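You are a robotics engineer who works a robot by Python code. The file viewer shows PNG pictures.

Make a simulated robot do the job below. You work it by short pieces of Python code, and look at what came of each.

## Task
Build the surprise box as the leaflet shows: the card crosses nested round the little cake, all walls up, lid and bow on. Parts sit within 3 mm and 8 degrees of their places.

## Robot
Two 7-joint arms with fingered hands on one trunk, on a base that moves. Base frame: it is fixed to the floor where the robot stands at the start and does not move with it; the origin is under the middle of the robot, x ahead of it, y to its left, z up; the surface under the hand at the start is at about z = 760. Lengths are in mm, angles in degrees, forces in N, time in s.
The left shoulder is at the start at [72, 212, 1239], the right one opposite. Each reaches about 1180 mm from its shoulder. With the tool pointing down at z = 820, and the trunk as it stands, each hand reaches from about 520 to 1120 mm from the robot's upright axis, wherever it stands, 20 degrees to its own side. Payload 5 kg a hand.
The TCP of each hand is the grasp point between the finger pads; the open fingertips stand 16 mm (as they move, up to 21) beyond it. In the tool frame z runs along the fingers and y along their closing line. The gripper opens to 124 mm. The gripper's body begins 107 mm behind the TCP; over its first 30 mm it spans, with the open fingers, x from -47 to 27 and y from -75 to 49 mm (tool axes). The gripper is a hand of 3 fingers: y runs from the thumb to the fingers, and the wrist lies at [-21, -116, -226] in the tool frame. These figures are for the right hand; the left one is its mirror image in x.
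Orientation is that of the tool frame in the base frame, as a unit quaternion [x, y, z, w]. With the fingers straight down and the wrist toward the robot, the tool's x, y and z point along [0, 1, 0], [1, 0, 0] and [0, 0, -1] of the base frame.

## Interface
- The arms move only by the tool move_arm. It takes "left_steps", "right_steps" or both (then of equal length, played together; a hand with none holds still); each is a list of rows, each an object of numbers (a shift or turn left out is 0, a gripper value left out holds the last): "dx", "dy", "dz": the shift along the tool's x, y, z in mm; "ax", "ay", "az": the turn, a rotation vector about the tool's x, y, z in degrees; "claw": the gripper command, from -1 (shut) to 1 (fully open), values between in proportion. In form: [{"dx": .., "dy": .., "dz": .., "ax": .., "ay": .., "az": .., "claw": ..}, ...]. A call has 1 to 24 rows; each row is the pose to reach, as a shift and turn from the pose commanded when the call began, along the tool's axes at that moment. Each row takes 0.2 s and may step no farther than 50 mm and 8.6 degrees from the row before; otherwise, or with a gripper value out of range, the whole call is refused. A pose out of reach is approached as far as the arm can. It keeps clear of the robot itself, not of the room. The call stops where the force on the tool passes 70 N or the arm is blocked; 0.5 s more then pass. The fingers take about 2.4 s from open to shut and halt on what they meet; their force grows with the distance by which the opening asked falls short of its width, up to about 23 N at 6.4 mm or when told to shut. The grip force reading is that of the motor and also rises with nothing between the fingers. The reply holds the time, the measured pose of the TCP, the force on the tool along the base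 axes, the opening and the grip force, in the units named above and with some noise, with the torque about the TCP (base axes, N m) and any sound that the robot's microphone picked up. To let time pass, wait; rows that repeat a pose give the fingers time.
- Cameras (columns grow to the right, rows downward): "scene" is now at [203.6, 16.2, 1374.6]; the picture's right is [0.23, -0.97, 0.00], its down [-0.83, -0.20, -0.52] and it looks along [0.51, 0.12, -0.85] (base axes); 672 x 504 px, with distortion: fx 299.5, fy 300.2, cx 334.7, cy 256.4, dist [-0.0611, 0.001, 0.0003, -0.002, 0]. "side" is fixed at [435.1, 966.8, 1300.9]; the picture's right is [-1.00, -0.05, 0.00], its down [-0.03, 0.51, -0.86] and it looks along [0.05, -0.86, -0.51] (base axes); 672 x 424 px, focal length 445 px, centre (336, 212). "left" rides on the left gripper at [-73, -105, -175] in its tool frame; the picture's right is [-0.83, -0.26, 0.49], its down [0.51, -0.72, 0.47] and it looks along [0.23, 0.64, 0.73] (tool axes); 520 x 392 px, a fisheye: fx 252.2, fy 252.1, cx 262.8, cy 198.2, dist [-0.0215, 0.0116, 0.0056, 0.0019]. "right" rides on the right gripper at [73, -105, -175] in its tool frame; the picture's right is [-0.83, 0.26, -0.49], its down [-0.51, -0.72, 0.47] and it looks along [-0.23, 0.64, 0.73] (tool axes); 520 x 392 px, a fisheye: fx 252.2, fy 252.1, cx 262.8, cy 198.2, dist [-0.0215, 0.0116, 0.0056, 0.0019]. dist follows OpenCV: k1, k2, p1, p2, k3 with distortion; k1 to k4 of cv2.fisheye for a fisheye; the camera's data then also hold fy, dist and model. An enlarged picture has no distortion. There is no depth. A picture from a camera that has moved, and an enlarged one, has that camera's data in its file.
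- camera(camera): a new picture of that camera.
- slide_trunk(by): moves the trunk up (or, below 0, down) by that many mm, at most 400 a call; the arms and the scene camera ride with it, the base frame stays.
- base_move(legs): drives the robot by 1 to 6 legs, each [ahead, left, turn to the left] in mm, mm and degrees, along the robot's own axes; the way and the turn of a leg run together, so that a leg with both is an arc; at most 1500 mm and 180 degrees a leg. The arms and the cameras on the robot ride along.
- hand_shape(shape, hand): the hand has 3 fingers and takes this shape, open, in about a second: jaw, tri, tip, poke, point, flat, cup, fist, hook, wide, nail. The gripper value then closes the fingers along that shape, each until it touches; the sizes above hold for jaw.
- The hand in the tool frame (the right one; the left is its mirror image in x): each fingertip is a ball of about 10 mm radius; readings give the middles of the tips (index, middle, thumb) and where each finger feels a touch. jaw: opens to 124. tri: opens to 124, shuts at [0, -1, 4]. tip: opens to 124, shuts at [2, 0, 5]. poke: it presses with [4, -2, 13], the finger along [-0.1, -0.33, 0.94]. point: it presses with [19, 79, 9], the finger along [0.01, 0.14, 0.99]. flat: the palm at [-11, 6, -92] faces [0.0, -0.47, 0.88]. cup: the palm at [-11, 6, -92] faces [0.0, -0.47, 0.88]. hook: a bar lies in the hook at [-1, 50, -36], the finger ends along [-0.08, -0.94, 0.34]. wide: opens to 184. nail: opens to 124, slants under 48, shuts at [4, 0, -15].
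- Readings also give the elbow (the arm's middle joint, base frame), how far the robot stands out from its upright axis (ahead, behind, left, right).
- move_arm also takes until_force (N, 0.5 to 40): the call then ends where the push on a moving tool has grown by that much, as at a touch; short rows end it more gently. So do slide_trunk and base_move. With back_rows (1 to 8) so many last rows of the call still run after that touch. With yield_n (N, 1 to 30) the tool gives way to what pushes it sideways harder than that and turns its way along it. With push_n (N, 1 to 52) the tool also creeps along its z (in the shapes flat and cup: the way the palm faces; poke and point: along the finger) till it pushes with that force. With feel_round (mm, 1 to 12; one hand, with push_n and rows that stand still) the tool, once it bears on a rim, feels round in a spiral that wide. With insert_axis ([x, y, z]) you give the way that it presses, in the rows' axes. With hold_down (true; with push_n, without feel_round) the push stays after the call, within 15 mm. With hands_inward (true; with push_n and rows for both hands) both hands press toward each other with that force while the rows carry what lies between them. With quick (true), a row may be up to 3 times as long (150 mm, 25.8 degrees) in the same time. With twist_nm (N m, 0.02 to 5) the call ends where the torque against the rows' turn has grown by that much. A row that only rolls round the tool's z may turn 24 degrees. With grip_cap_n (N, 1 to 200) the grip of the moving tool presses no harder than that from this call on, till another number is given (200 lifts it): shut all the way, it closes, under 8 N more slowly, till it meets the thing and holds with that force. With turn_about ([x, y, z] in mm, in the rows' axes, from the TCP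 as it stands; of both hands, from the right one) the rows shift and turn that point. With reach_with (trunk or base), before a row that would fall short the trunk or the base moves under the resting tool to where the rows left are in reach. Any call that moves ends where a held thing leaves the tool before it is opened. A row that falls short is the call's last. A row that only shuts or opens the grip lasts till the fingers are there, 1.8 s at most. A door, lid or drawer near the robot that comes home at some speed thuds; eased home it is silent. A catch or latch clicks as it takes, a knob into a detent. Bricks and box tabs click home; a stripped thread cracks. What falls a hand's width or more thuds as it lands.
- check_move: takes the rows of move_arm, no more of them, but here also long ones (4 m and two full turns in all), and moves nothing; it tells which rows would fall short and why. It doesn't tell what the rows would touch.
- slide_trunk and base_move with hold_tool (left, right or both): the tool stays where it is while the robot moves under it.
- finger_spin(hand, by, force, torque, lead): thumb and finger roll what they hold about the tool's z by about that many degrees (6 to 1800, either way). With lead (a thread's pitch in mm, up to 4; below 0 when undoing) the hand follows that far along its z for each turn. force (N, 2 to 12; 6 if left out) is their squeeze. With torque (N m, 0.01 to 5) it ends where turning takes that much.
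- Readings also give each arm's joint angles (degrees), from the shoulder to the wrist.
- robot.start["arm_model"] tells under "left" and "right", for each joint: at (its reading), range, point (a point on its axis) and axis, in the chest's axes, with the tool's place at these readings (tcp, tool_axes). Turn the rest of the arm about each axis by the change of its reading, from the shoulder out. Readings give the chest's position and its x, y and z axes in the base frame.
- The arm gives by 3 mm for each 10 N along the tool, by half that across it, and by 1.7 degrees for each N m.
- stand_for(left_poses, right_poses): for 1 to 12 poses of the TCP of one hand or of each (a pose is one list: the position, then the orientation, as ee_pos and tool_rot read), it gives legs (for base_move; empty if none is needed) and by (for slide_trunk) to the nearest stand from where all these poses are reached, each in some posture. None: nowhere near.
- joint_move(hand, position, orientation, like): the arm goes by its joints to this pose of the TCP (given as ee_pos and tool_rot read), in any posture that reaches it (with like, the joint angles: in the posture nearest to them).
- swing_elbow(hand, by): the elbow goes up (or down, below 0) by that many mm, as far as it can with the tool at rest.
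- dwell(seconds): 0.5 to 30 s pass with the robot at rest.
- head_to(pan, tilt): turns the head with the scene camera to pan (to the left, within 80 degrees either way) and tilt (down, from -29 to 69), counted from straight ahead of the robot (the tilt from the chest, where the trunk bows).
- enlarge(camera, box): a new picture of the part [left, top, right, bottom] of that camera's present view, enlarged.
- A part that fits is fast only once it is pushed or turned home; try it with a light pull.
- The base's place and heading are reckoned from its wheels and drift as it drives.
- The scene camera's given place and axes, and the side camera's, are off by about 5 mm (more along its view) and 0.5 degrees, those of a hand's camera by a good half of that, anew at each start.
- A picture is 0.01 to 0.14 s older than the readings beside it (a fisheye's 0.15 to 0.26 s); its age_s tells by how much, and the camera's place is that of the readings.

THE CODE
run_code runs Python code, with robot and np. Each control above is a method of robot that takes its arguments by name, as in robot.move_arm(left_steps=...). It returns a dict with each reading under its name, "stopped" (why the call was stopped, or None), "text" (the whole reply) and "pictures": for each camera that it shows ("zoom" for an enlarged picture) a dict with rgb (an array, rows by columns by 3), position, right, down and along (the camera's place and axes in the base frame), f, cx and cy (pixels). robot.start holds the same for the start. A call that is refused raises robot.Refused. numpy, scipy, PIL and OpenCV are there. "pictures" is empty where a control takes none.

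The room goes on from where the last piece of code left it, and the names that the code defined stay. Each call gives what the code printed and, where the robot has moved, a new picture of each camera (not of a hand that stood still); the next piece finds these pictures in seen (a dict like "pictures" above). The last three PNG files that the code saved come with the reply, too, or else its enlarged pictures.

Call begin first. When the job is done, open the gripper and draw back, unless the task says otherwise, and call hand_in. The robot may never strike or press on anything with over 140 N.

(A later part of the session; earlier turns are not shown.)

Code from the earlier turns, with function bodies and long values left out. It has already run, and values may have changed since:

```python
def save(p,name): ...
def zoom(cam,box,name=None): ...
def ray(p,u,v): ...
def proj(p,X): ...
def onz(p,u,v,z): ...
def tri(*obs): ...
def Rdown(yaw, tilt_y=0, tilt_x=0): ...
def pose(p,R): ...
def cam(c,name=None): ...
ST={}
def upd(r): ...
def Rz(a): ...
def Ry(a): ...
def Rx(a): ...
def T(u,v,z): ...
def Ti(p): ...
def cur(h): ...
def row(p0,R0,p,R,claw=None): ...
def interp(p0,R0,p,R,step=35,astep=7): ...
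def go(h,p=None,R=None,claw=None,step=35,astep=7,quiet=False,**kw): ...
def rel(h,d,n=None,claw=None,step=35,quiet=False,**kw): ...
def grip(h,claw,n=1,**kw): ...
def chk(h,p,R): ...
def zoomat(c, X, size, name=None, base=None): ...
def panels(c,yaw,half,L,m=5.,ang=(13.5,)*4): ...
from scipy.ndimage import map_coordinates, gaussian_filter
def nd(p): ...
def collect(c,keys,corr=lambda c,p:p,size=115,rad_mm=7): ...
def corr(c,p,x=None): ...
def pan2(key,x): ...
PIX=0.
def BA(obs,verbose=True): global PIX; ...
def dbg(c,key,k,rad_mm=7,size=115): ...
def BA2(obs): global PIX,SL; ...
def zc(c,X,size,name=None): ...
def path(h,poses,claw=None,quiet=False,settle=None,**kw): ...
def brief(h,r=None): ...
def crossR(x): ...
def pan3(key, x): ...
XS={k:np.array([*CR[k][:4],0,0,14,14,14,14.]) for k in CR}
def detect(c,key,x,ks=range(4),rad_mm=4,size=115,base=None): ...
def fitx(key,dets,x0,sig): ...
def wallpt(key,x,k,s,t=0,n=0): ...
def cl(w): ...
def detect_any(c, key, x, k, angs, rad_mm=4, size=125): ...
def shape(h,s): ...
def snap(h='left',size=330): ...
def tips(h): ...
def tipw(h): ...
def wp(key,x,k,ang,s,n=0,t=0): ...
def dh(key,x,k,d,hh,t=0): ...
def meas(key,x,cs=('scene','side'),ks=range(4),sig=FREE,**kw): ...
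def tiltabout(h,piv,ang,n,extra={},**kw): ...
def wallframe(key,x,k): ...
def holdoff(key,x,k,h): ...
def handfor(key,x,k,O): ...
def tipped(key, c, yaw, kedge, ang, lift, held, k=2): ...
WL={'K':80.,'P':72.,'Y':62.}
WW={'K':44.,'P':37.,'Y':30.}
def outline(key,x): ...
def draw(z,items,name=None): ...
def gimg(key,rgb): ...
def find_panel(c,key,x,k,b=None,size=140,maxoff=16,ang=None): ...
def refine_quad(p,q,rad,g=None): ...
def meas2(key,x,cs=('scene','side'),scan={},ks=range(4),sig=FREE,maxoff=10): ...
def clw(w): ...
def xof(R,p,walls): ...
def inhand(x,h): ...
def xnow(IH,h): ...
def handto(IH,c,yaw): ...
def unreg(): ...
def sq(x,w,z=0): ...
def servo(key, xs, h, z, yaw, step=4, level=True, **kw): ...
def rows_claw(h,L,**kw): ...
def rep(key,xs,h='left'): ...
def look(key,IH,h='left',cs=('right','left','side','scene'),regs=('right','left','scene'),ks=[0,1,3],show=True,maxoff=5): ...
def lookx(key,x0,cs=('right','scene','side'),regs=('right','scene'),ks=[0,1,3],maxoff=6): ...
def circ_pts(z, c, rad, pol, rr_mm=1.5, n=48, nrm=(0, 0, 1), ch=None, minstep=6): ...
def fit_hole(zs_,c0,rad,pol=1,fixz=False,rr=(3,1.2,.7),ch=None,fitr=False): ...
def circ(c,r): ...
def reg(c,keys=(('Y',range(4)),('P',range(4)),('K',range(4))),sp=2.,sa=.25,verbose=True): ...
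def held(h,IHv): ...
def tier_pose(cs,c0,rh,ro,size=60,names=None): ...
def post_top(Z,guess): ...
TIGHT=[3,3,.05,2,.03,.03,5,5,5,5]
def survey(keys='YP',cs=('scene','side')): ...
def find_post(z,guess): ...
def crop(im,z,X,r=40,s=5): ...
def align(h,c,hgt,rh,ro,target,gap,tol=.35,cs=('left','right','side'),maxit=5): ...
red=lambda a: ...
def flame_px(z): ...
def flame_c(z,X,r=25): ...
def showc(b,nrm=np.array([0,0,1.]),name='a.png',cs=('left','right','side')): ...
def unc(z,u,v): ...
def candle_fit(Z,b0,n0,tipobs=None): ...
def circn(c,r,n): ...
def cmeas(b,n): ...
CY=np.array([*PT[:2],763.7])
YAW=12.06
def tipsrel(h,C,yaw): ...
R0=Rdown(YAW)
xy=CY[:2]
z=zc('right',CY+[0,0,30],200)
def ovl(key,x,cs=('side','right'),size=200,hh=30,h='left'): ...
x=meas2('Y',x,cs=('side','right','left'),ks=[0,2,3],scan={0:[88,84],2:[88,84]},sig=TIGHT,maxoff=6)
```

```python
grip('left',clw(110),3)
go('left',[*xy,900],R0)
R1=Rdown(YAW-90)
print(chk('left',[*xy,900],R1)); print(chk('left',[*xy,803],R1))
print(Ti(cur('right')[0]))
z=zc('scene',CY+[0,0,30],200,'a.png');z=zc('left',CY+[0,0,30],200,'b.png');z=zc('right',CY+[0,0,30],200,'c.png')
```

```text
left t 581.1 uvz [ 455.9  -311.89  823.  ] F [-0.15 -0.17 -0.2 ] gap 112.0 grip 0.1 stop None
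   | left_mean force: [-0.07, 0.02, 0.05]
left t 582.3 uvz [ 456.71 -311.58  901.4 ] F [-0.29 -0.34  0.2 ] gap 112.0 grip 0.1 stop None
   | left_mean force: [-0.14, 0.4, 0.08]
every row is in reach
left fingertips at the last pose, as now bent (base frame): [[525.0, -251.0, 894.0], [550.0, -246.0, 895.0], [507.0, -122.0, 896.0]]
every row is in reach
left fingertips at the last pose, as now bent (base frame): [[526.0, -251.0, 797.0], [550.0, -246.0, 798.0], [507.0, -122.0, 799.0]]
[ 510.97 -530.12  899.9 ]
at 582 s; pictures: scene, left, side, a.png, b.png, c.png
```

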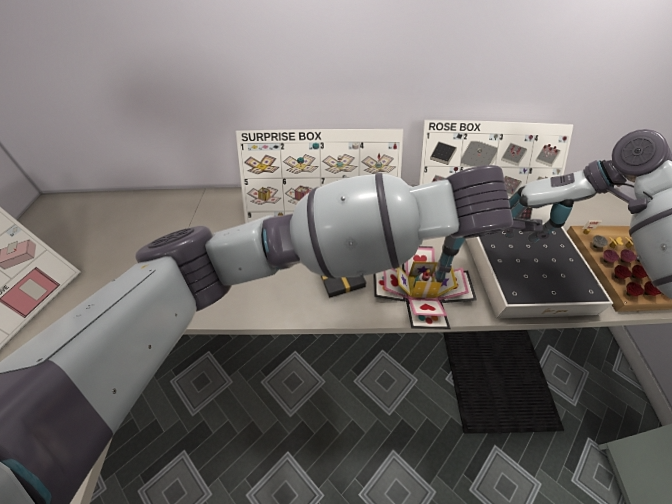

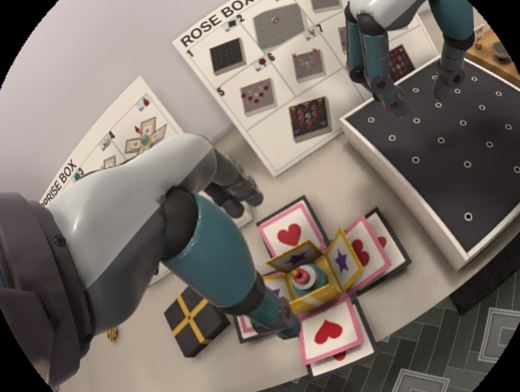

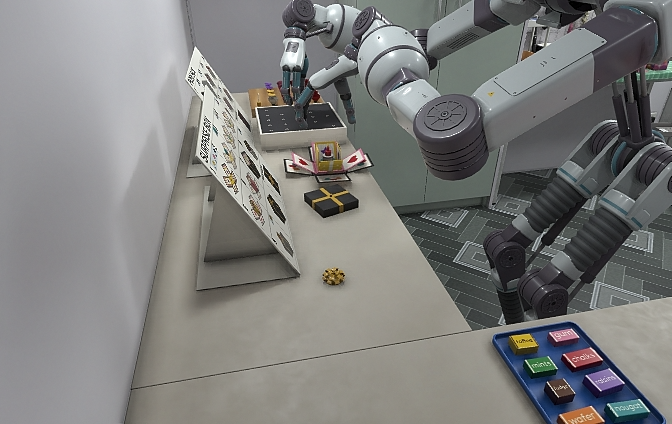

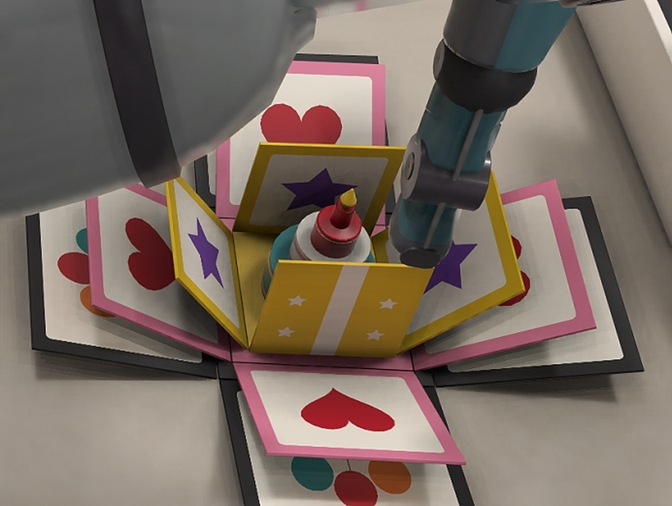

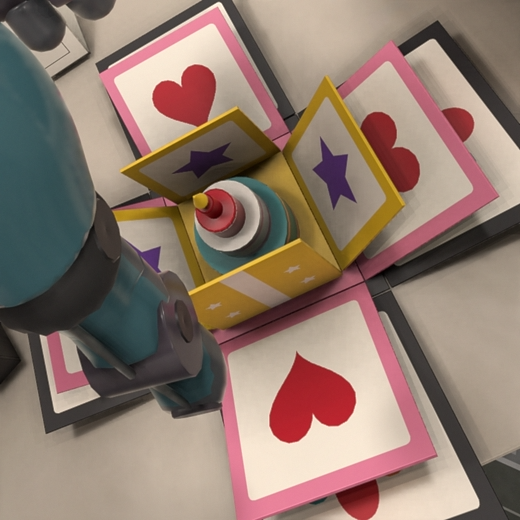

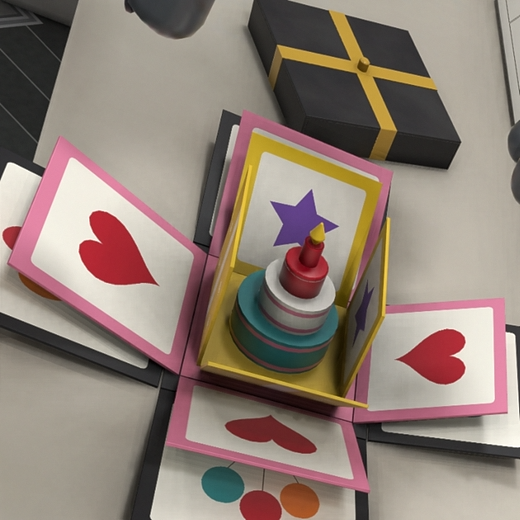

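```python
def box_edges(key,x,k):
    w=WW[key];Lk=WL[key]
    return [np.array([wallpt(key,x,k,s,t,n) for s,t in [(0,-w),(Lk,-w),(Lk,w),(0,w)]]) for n in (0,-1.5)]
from scipy.ndimage import gaussian_filter
def gradimg(z):
    im=np.log(z['rgb'].astype(float)+10)
    gx=np.stack([gaussian_filter(im[...,i],1.,order=(0,1)) for i in range(3)],-1); gy=np.stack([gaussian_filter(im[...,i],1.,order=(1,0)) for i in range(3)],-1)
    return gx,gy
def edge_score(z,G,A,B,n=30):
    Q=A+(B-A)*np.linspace(.08,.92,n)[:,None]; q=proj(z,Q)-PIX; d=q[-1]-q[0]; L_=np.linalg.norm(d); d/=L_; nn=np.array([d[1],-d[0]])
    g=np.stack([map_coordinates(G[0][...,i]*nn[0]+G[1][...,i]*nn[1],[q[:,1],q[:,0]],order=1,mode='constant') for i in range(3)],-1)
    return np.minimum(np.linalg.norm(g,axis=1),.12).mean()
def scan_walls(key,x,zs,ks=range(4),angs=np.arange(80,102,.25)):
    out={}
    for k in ks:
        txt=[]
        for c,z in zs.items():
            G=z.get('G') or gradimg(z); z['G']=G; S=[]
            for a in angs:
                xx=np.array(x,float); xx[6+k]=a; E=box_edges(key,xx,k)
                S.append(sum(edge_score(z,G,e[1],e[2]) for e in E))
            S=np.array(S); j=S.argmax(); txt.append((c,float(angs[j]),round(float(S[j]),2),round(float(np.median(S)),2)))
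        print(key,k,txt)
x=XS['Y'].copy(); x[:2]=[519.9,-186.3]; x[2]=763.7; x[6]=90; x[8]=90
zs={c:zc(c,CY+[0,0,35],130) for c in ('scene','left','right','side')}
scan_walls('Y',x,zs,ks=[0,2])
for c,n in zip(('scene','left','right'),'abc'): draw(zs[c],[(o,(0,255,0)) for o in outline('Y',x)],n+'.png')
```

```text
Y 0 [('scene', 91.75, 0.24, 0.04), ('left', 90.75, 0.24, 0.05), ('right', 91.25, 0.24, 0.09), ('side', 91.25, 0.23, 0.12)]
Y 2 [('scene', 91.5, 0.24, 0.09), ('left', 93.25, 0.21, 0.06), ('right', 92.5, 0.23, 0.12), ('side', 92.75, 0.24, 0.13)]
at 582 s; pictures: a.png, b.png, c.png
```

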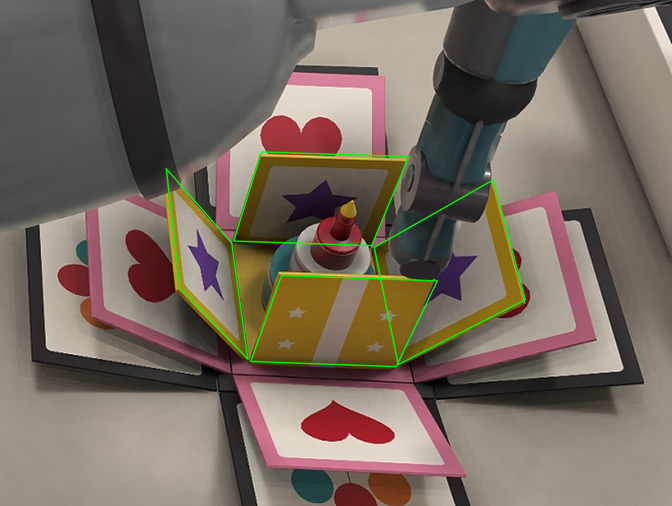

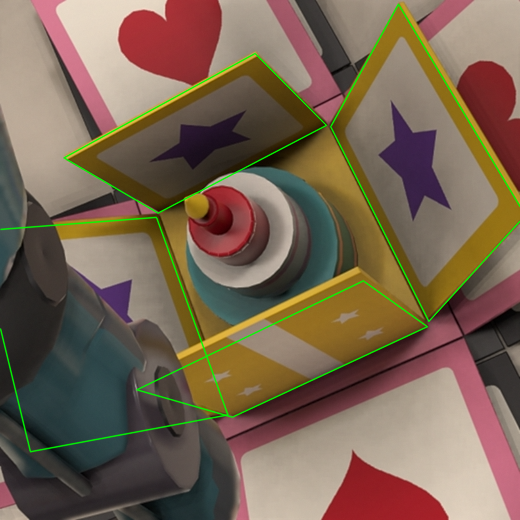

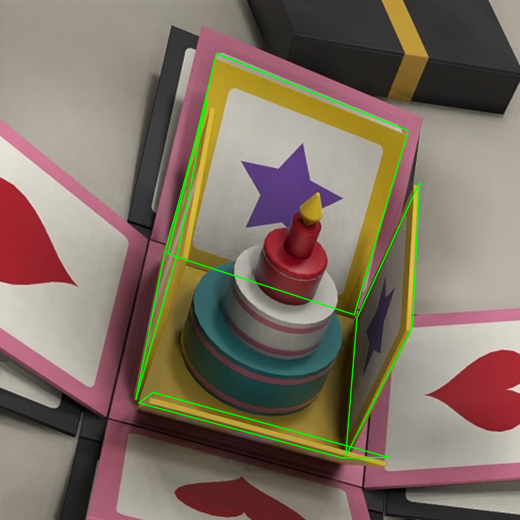

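```python
XS['Y']=x.copy(); XS['Y'][6]=91.2; XS['Y'][8]=92.5; XS['Y'][7]=54.8; XS['Y'][9]=53.5
xy=np.array([520.0,-186.3]); CY=np.array([*xy,763.7])
go('left',[*xy,900],R1,claw=clw(148))
go('left',[*xy,835],R1)
go('left',[*xy,815],R1,step=10); print(tipsrel('left',CY,YAW))
z=zc('scene',CY+[0,0,30],260,'a.png');z=zc('left',CY+[0,0,30],260,'b.png');z=zc('right',CY+[0,0,30],260,'c.png')
```

```text
left t 585.5 uvz [ 457.92 -311.28  899.8 ] F [-1.17 -0.52 -0.7 ] gap 148.3 grip 0.0 stop None
   | left_mean force: [-0.27, 0.34, -0.07]
left t 586.5 uvz [ 455.97 -312.42  835.6 ] F [ 0.53 -0.34 -0.7 ] gap 148.3 grip 0.0 stop None
   | left_mean force: [0.04, -0.02, -0.4]
left t 587.5 uvz [ 455.32 -309.36  814.6 ] F [ 0.04 -1.04 -0.3 ] gap 148.3 grip 0.1 stop None
   | left_mean force: [-0.08, 0.21, -0.52]
   off by 2.2 0.3
[[ -9.75 -81.31  55.8 ]
 [ 14.24 -81.91  53.25]
 [ -0.15  85.95  55.62]]
at 588 s; pictures: scene, left, side, a.png, b.png, c.png
```

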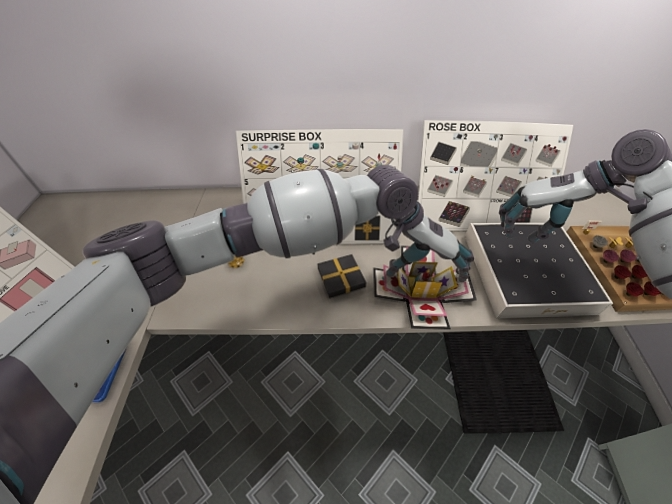

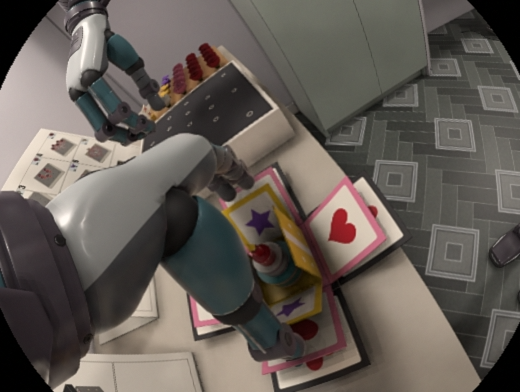

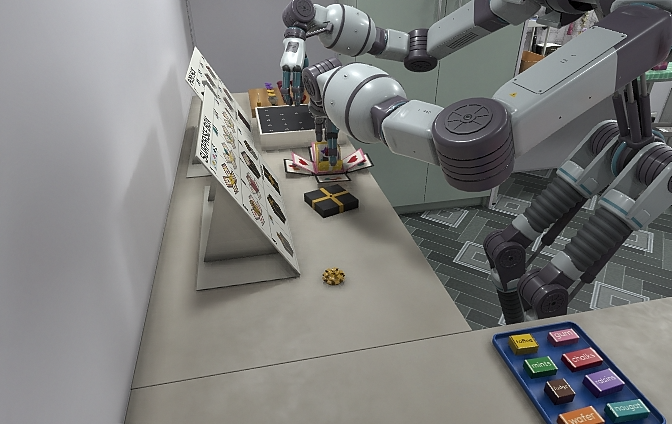

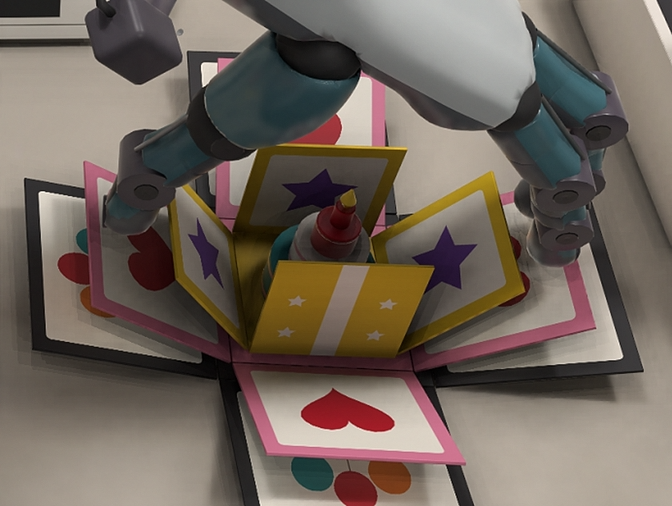

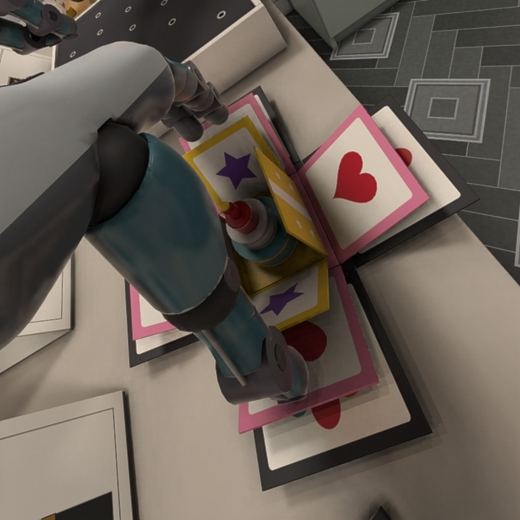

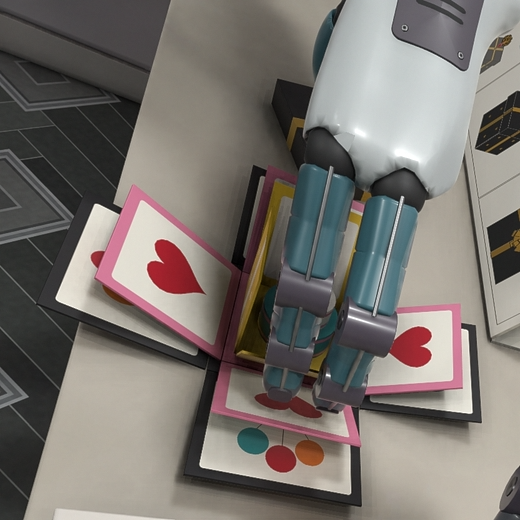

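```python
def meas_pos(h): return np.array(ST[h+'_ee_pos'],float)
print([k for k in ST.keys()])
go('left',[*xy,805.3],R1,step=5); print(tipsrel('left',CY,YAW))
W=[148,137,124,110,100,90,80,66]; Z=[805.3,809,815.5,819.7,821.7,823.2,824,824.3]
L=[(np.array([*xy,np.interp(w,W[::-1],Z[::-1])]),R1,clw(w)) for w in np.arange(144,107,-4)]
L+=[L[-1]]*2
rows_claw('left',L); print(tipsrel('left',CY,YAW))
z=zc('scene',CY+[0,0,30],200,'a.png')
```

```text
['stopped', 'text', 't', 'left_ee_pos', 'left_tool_rot', 'left_contact_force', 'left_moment', 'left_finger_gap', 'left_grip_force', 'left_shape', 'left_fingertips', 'left_joint angles', 'left_elbow', 'right_ee_pos', 'right_tool_rot', 'right_contact_force', 'right_moment', 'right_finger_gap', 'right_grip_force', 'right_shape', 'right_fingertips', 'right_joint angles', 'right_elbow', 'trunk travel left (down, up)', 'robot x, y, heading', 'stands out', 'chest position', 'chest axes', 'head pan, tilt', "right joints allow a turn about the tool's z of", "left joints allow a turn about the tool's z of", 'left_mean force', 'right_mean force', 'stopped in row 9 (left hand)', 'stopped in row 5 (left hand)', 'left_touch', 'stopped in row 4 (left hand)', 'stopped in row 8 (left hand)', 'left hand out of reach, approached as far as the arm can', 'stopped in row 6 (left hand)', 'stopped in row 12 (left hand)', 'stopped in row 14 (left hand)']
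left t 588.4 uvz [ 456.94 -312.68  805.4 ] F [ 0.77 -0.61 -0.4 ] gap 148.3 grip 0.1 stop None
   | left_mean force: [0.2, -0.24, -0.18]
[[ -7.99 -84.55  46.6 ]
 [ 16.   -85.15  44.05]
 [  1.61  82.71  46.42]]
left t 591.3 uvz [ 455.23 -310.89  819.5 ] F [ 0.29 -0.49  0.4 ] gap 108.1 grip 9.1 stop stopped in row 12 (left hand): the held thing left the tool; the commanded pose is now the measured one
   | left_mean force: [-0.33, 0.06, 0.08]
   | stopped in row 12 (left hand): the held thing left the tool; the commanded pose is now the measured one
[[ -8.77 -55.91  49.88]
 [ 14.84 -59.47  50.77]
 [ -1.03  55.14  49.59]]
at 591 s; pictures: scene, left, side, a.png
```

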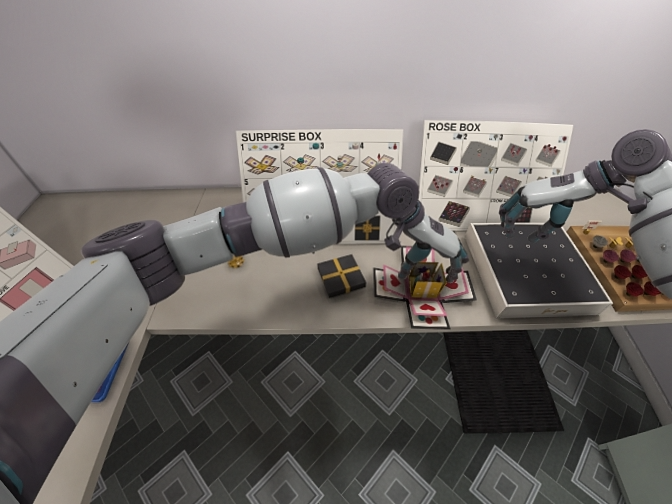

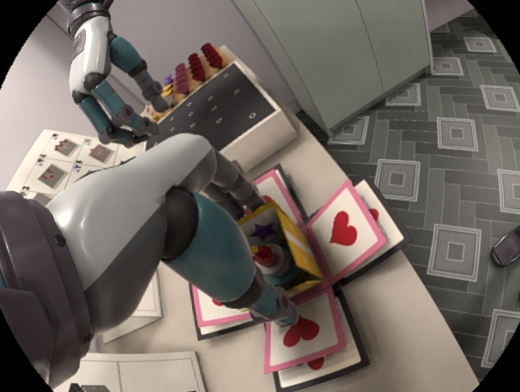

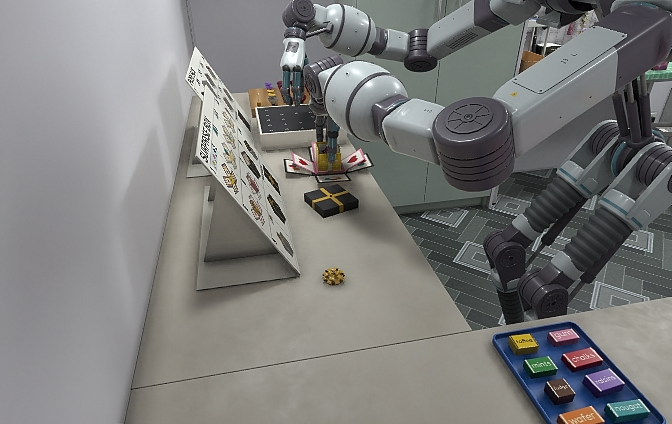

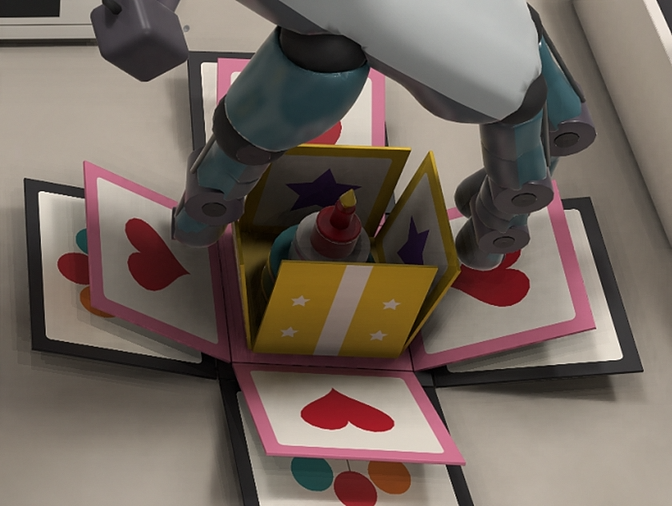

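```python
grip('left',clw(116),3); print(tipsrel('left',CY,YAW))
x=XS['Y'].copy()
zs={c:zc(c,CY+[0,0,35],130) for c in ('scene','left')}
scan_walls('Y',x,zs,ks=[0,2]); scan_walls('Y',x,zs,ks=[1,3],angs=np.arange(65,95,.25))
x[7]=78;x[9]=78
for c,n in zip(('scene','left'),'abc'): draw(zs[c],[(o,(0,255,0)) for o in outline('Y',x)],n+'.png')
```

```text
left t 592.3 uvz [ 455.14 -310.86  819.5 ] F [-0.17 -0.27 -0.3 ] gap 115.3 grip 0.0 stop None
   | left_mean force: [0.2, 0.14, 0.08]
[[ -8.41 -67.09  51.16]
 [ 14.39 -66.55  50.46]
 [ -2.03  69.45  52.91]]
Y 0 [('scene', 92.5, 0.23, 0.07), ('left', 91.75, 0.02, 0.01)]
Y 2 [('scene', 92.25, 0.24, 0.08), ('left', 93.25, 0.24, 0.09)]
Y 1 [('scene', 78.25, 0.19, 0.09), ('left', 78.0, 0.13, 0.09)]
Y 3 [('scene', 82.75, 0.24, 0.1), ('left', 83.0, 0.19, 0.09)]
at 592 s; pictures: scene, left, side, a.png, b.png
```

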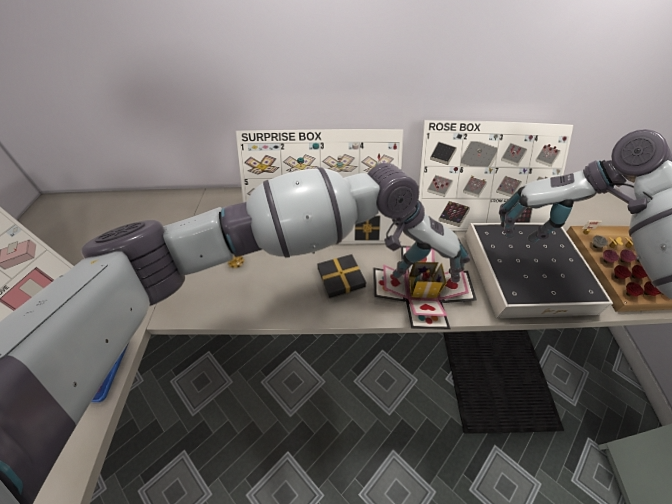

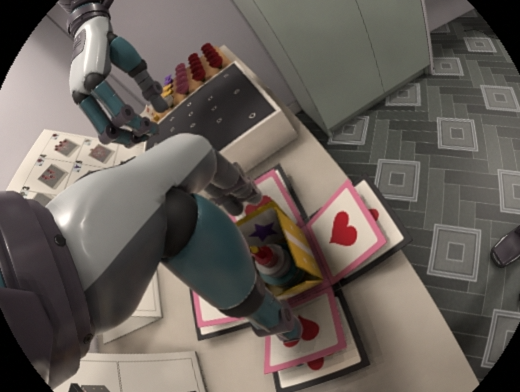

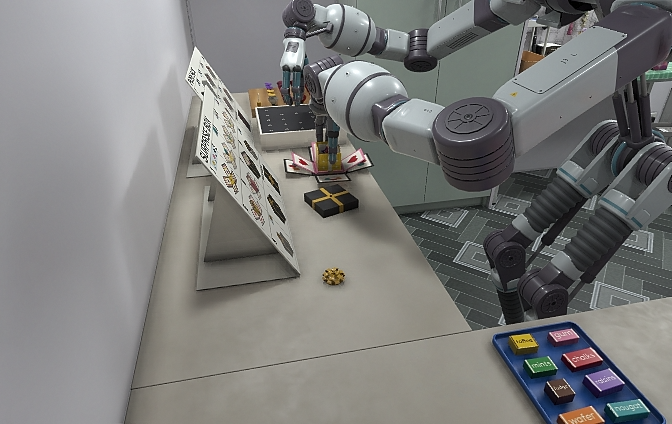

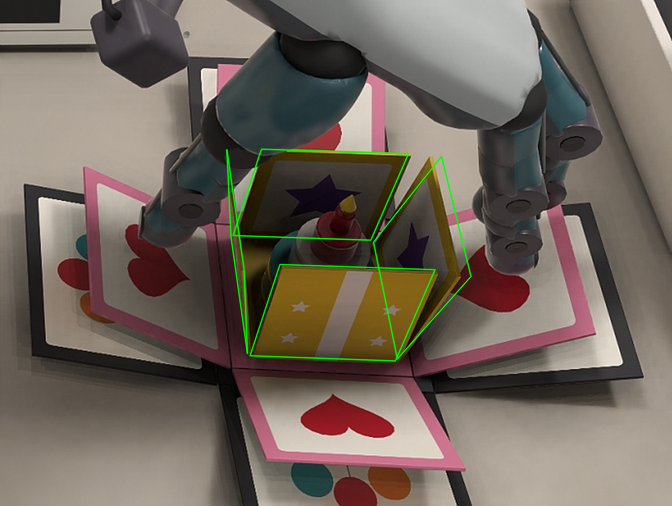

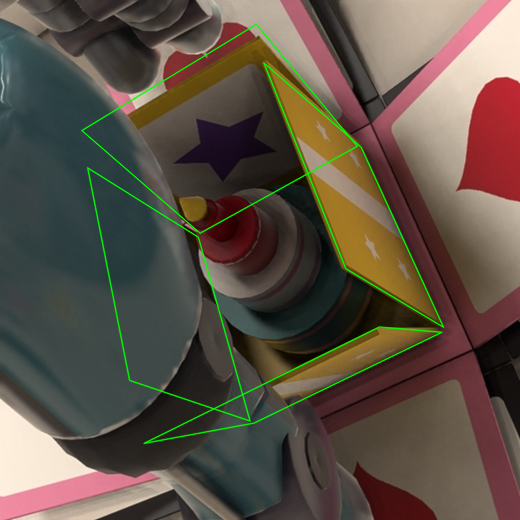

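```python
def tipd(h,k,idx,C=None,yaw=None):
    C=CY if C is None else C; yaw=YAW if yaw is None else yaw
    Q=tipsrel(h,C,yaw+90*k)[idx]; return Q[:,0].min(),Q[:,2].mean()
def pushto(h,k,idx,d,hh=None,step=3,back=True,C=None,yaw=None,tol=.4):
    yaw_=YAW if yaw is None else yaw
    n=Rz(yaw_+90*k)[:,0]; p0,Rr=cur(h)
    d0,h0=tipd(h,k,idx,C,yaw)
    mv=(d+2.5-d0); 
    if mv<0: rel(h,n*mv+np.array([0,0,0 if hh is None else hh-h0]),step=step,quiet=True)
    for i in range(6):
        d1,h1=tipd(h,k,idx,C,yaw)
        if d1<d+tol: break
        rel(h,-n*min(max(d1-d,.6),1.5),quiet=True)
    print('wall',k,'tip d,h',np.round(tipd(h,k,idx,C,yaw),2),'n',i)
    if back: go(h,p0,Rr,step=8,quiet=True)
go('left',[*xy,823.5],R1,claw=clw(108)); grip('left',clw(108),2); print(tipsrel('left',CY,YAW))
pushto('left',3,[0,1],43.2)
pushto('left',1,[2],43.2)
x=XS['Y'].copy()
zs={c:zc(c,CY+[0,0,35],130) for c in ('scene','left')}
scan_walls('Y',x,zs)
x[7]=90;x[9]=90
for c,n in zip(('scene','left'),'abc'): draw(zs[c],[(o,(0,255,0)) for o in outline('Y',x)],n+'.png')
```

```text
left t 593.4 uvz [ 456.42 -311.51  823.6 ] F [ 0.19 -0.46  1.6 ] gap 108.1 grip 0.0 stop None
   | left_mean force: [0.35, -0.03, 0.38]
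left t 593.9 uvz [ 456.32 -311.48  823.5 ] F [-0.12  0.34 -0.3 ] gap 106.7 grip 0.0 stop None
   | left_mean force: [0.04, 0.19, 0.01]
[[ -7.73 -63.31  55.07]
 [ 15.27 -64.01  54.43]
 [ -0.33  64.19  55.64]]
wall 3 tip d,h [43.27 54.75] n 1
wall 1 tip d,h [41.35 55.54] n 3
Y 0 [('scene', 92.0, 0.24, 0.06), ('left', 101.75, 0.06, 0.01)]
Y 1 [('scene', 90.0, 0.23, 0.1), ('left', 89.25, 0.18, 0.08)]
Y 2 [('scene', 92.0, 0.24, 0.08), ('left', 94.25, 0.24, 0.09)]
Y 3 [('scene', 86.75, 0.24, 0.12), ('left', 86.75, 0.19, 0.04)]
at 602 s; pictures: scene, left, side, a.png, b.png
```

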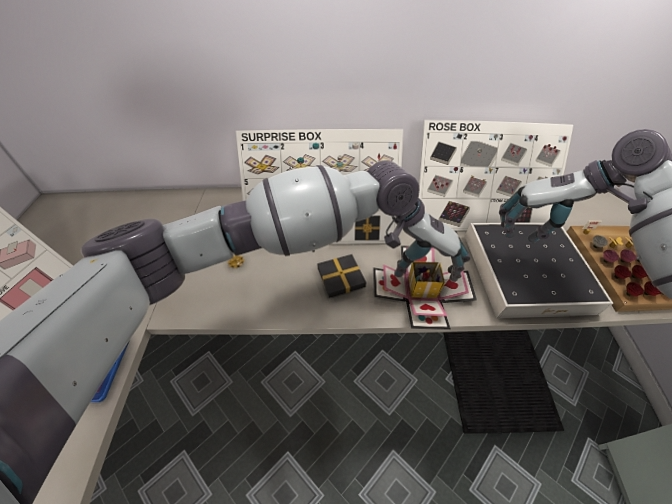

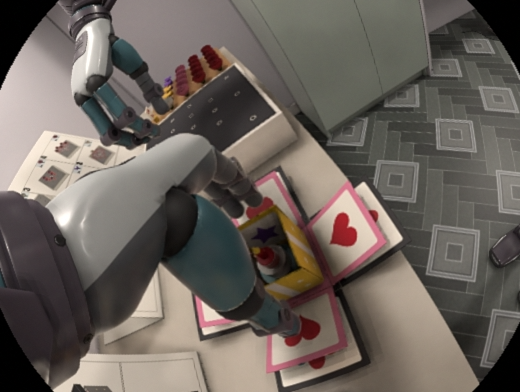

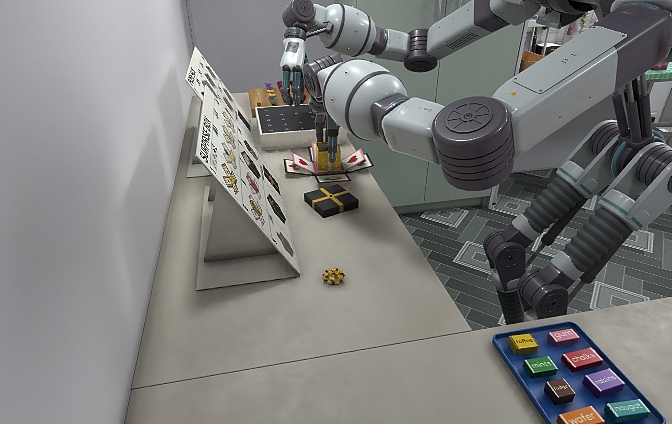

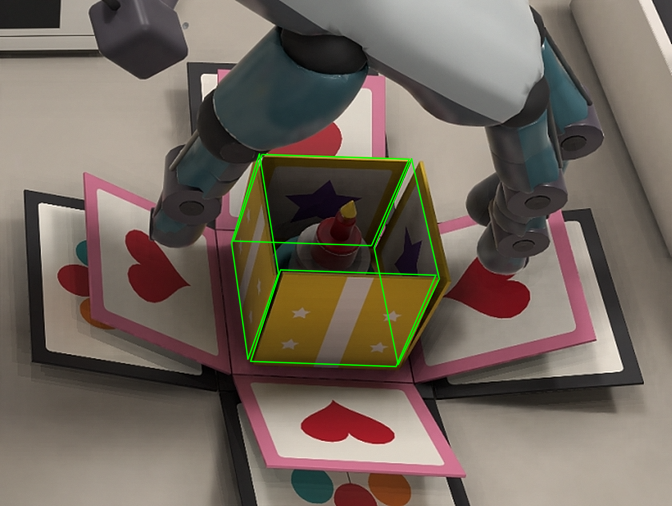

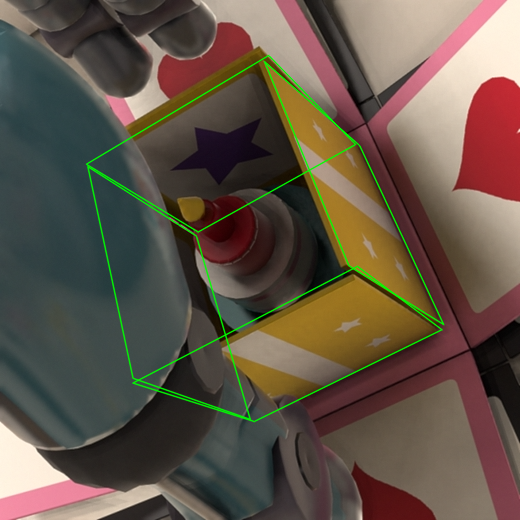

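```python
pushto('left',3,[0,1],40.6)
go('left',[*xy,900],R1)
x=XS['Y'].copy()
zs={c:zc(c,CY+[0,0,35],130) for c in ('scene','left','right')}
scan_walls('Y',x,zs)
x[7]=90;x[9]=90
for c,n in zip(('scene','left','right'),'abc'): draw(zs[c],[(o,(0,255,0)) for o in outline('Y',x)],n+'.png')
```

```text
wall 3 tip d,h [40.85 55.05] n 1
   off by 2.3 0.1
left t 607.3 uvz [ 454.19 -311.34  899.7 ] F [0.   0.41 1.  ] gap 106.7 grip 0.0 stop None
   | left_mean force: [-0.2, 0.2, 0.66]
   off by 2.1 0.3
Y 0 [('scene', 92.0, 0.24, 0.07), ('left', 92.75, 0.22, 0.08), ('right', 98.5, 0.18, 0.1)]
Y 1 [('scene', 88.5, 0.23, 0.1), ('left', 87.5, 0.2, 0.09), ('right', 90.5, 0.19, 0.07)]
Y 2 [('scene', 92.25, 0.24, 0.08), ('left', 93.5, 0.21, 0.09), ('right', 92.5, 0.23, 0.1)]
Y 3 [('scene', 91.5, 0.24, 0.11), ('left', 92.25, 0.24, 0.07), ('right', 89.75, 0.23, 0.08)]
at 607 s; pictures: scene, left, side, a.png, b.png, c.png
```

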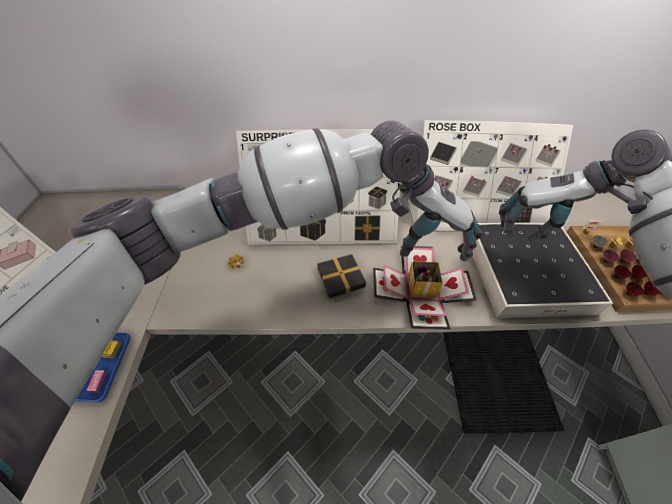

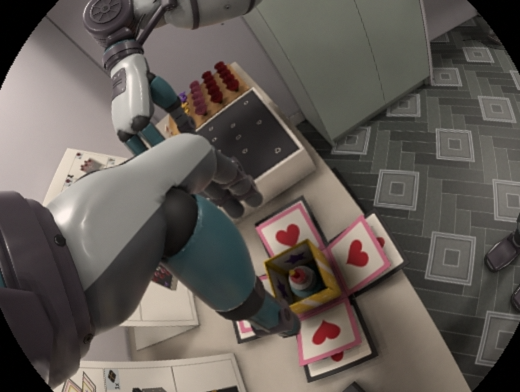

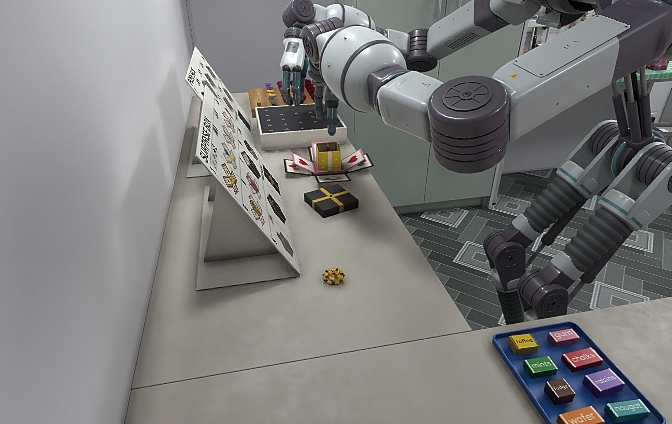

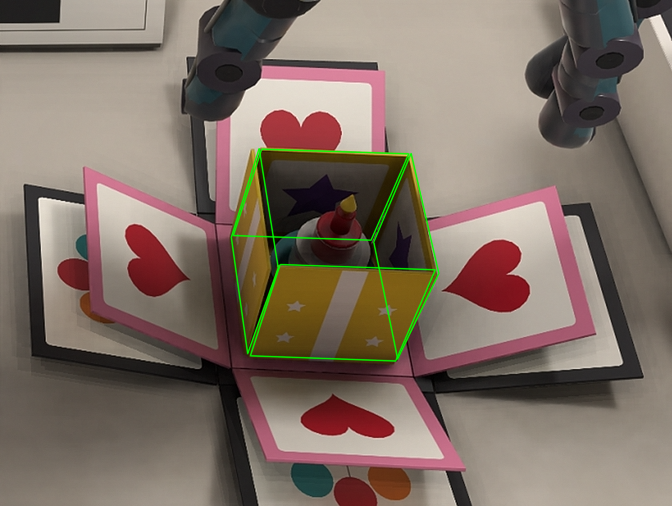

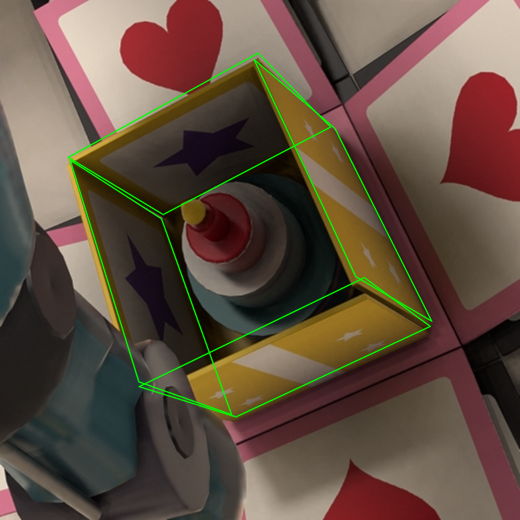

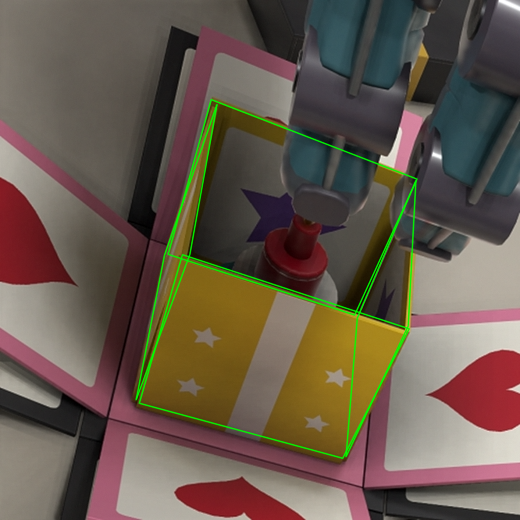

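```python
XS['Y'][6:]=[92,89.5,92.5,90.5]
go('right',T(510,-610,930),cur('right')[1])
survey('P'); survey('K'); print(XS)
def ballpos(key,x,k,a,phi,r=10.3,t=0):
    e=wp(key,x,k,a,WL[key],-1.5,t); n=Rz(x[3]+90*k)[:,0]
    return e+r*(np.cos(np.radians(phi))*n-np.sin(np.radians(phi))*np.array([0,0,1.]))
def tcp_for(h,idx,B,R): return B-R@np.array(tips(h))[idx].mean(0)
grip('left',clw(148),4)
print(tips('left'))
for k,idx,R in [(1,[2],Rdown(YAW-90,0,-22)),(3,[0,1],Rdown(YAW-90,0,22)),(0,[0,1],Rdown(YAW,0,22)),(2,[2],Rdown(YAW,0,-22))]:
    for a in (32,90):
        p=tcp_for('left',idx,ballpos('P',XS['P'],k,a,30),R); print(k,a,Ti(p)); chk('left',p,R)
```

```text
right t 608.4 uvz [ 510.19 -610.1   929.4 ] F [-0.14  0.24 -0.2 ] gap 30.8 grip 0.0 stop None
   | right_mean force: [0.17, -0.72, 0.22]
P uvz [ 456.61 -311.11  761.97] ypr [11.15  0.   -0.01] walls [31.78 31.23 30.63 32.54] [('sc1', 0.08), ('sc2', 0.14), ('sc3', 0.29), ('si0', 0.2), ('si2', 0.11)]
K uvz [ 455.9  -312.    760.65] ypr [12.09  0.    0.  ] walls [14. 14. 14. 14.] []
{'K': array([ 519.82, -187.01,  760.65,   12.09,    0.  ,    0.  ,   14.  ,   14.  ,   14.  ,   14.  ]), 'P': array([ 520.29, -185.97,  761.97,   11.15,    0.  ,   -0.01,   31.78,   31.23,   30.63,   32.54]), 'Y': array([ 519.9 , -186.3 ,  763.7 ,   12.06,   -0.01,    0.  ,   92.  ,   89.5 ,   92.5 ,   90.5 ])}
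left t 610.4 uvz [ 454.06 -311.41  899.5 ] F [ 0.46 -0.22  0.5 ] gap 148.1 grip 0.1 stop None
   | left_mean force: [0.12, 0.04, 0.03]
[[ -9.2  83.9  -2.9]
 [ 16.7  83.5  -2.2]
 [ -0.1 -84.2  -5.2]]
1 32 [ 459.71 -282.47  820.41]
1 90 [ 456.08 -342.71  855.54]
3 32 [ 449.81 -341.04  822.7 ]
3 90 [ 453.44 -280.79  857.81]
0 32 [ 486.54 -317.91  822.68]
0 90 [ 426.3  -314.28  857.81]
2 32 [ 427.98 -308.01  820.43]
2 90 [ 488.23 -311.64  855.54]
at 610 s; pictures: scene, right, left, side, 2336_zoom.png, 2337_zoom.png, 2338_zoom.png
```

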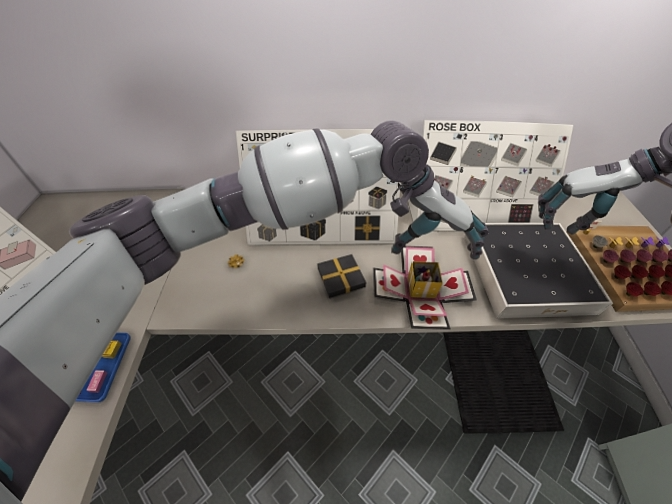

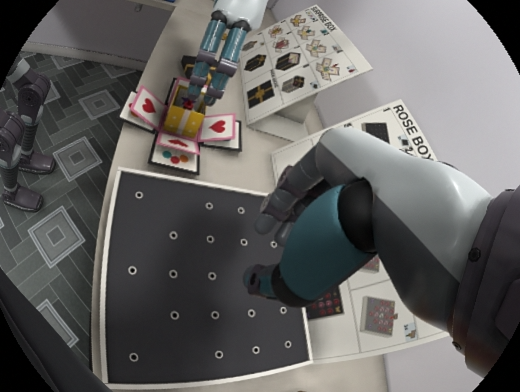

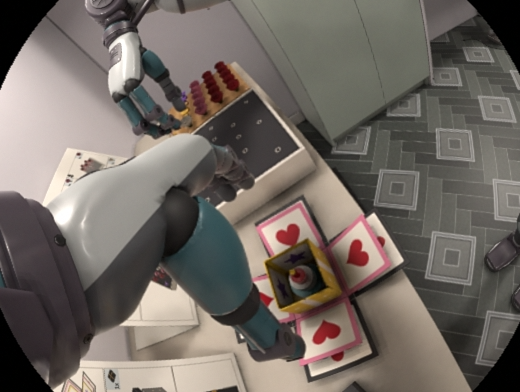

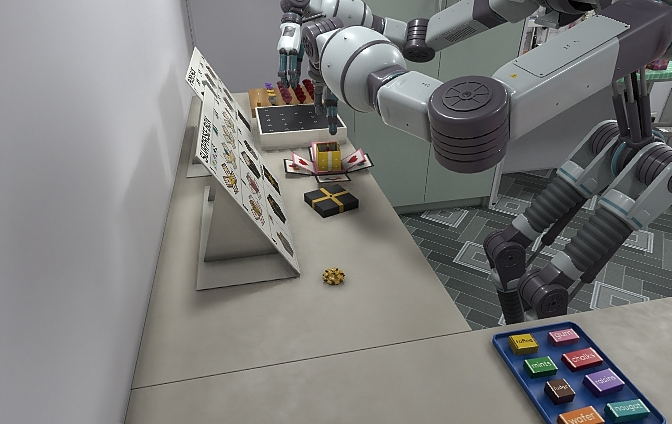

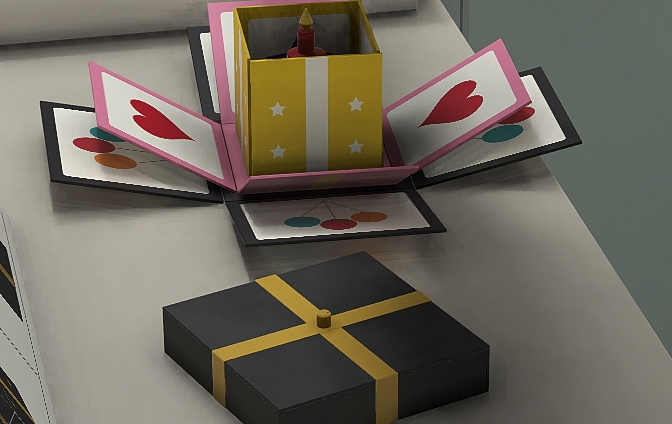

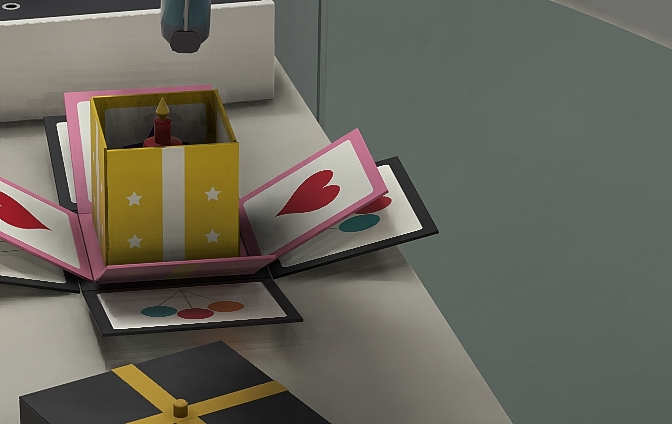

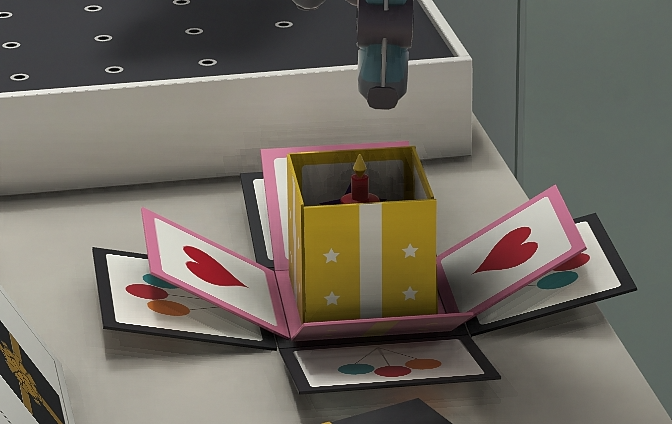

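```python
def pre_fold(key,k,idx,R,a0,phi=30,out=7,up=45,h='left',t=0):
    x=XS[key]; n=Rz(x[3]+90*k)[:,0]
    p=tcp_for(h,idx,ballpos(key,x,k,a0,phi,t=t)+n*out,R)
    print(chk(h,p,R).split('\n')[0])
    go(h,p+[0,0,up],R,quiet=True); go(h,p+[0,0,10],R,step=15,quiet=True); go(h,p,R,step=4)
    print('ball err (out,t,z)',(tipw(h)[idx].mean(0)-ballpos(key,x,k,a0,phi,t=t))@Rz(x[3]+90*k))
def fold(key,k,idx,R,a0,a1,phi0=30,phi1=30,da=3,h='left',t=0,r=10.3,**kw):
    x=XS[key]; n=int(np.ceil(abs(a1-a0)/da))
    P_=[(tcp_for(h,idx,ballpos(key,x,k,a,ph,r=r,t=t),R),R) for a,ph in zip(np.linspace(a0,a1,n+1),np.linspace(phi0,phi1,n+1))]
    rr=path(h,P_,**kw)
    print('ball err (out,t,z)',(tipw(h)[idx].mean(0)-ballpos(key,x,k,a1,phi1,r=r,t=t))@Rz(x[3]+90*k))
    return rr
Rr=Rdown(YAW-90,0,22)
pre_fold('P',3,[0,1],Rr,32.5)
z=zc('scene',CY+[0,0,30],260,'a.png');z=zc('left',CY+[0,0,30],300,'b.png');z=zc('right',CY+[0,0,30],260,'c.png')
```

```text
every row is in reach
   off by 4.2 0.2
left t 614.3 uvz [ 449.2  -347.14  823.6 ] F [ 0.68  0.24 -1.2 ] gap 148.2 grip 0.0 stop None
   | left_mean force: [-0.12, -0.08, -0.28]
ball err (out,t,z) [ 6.09 -0.83  0.43]
at 614 s; pictures: scene, left, side, a.png, b.png, c.png
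```

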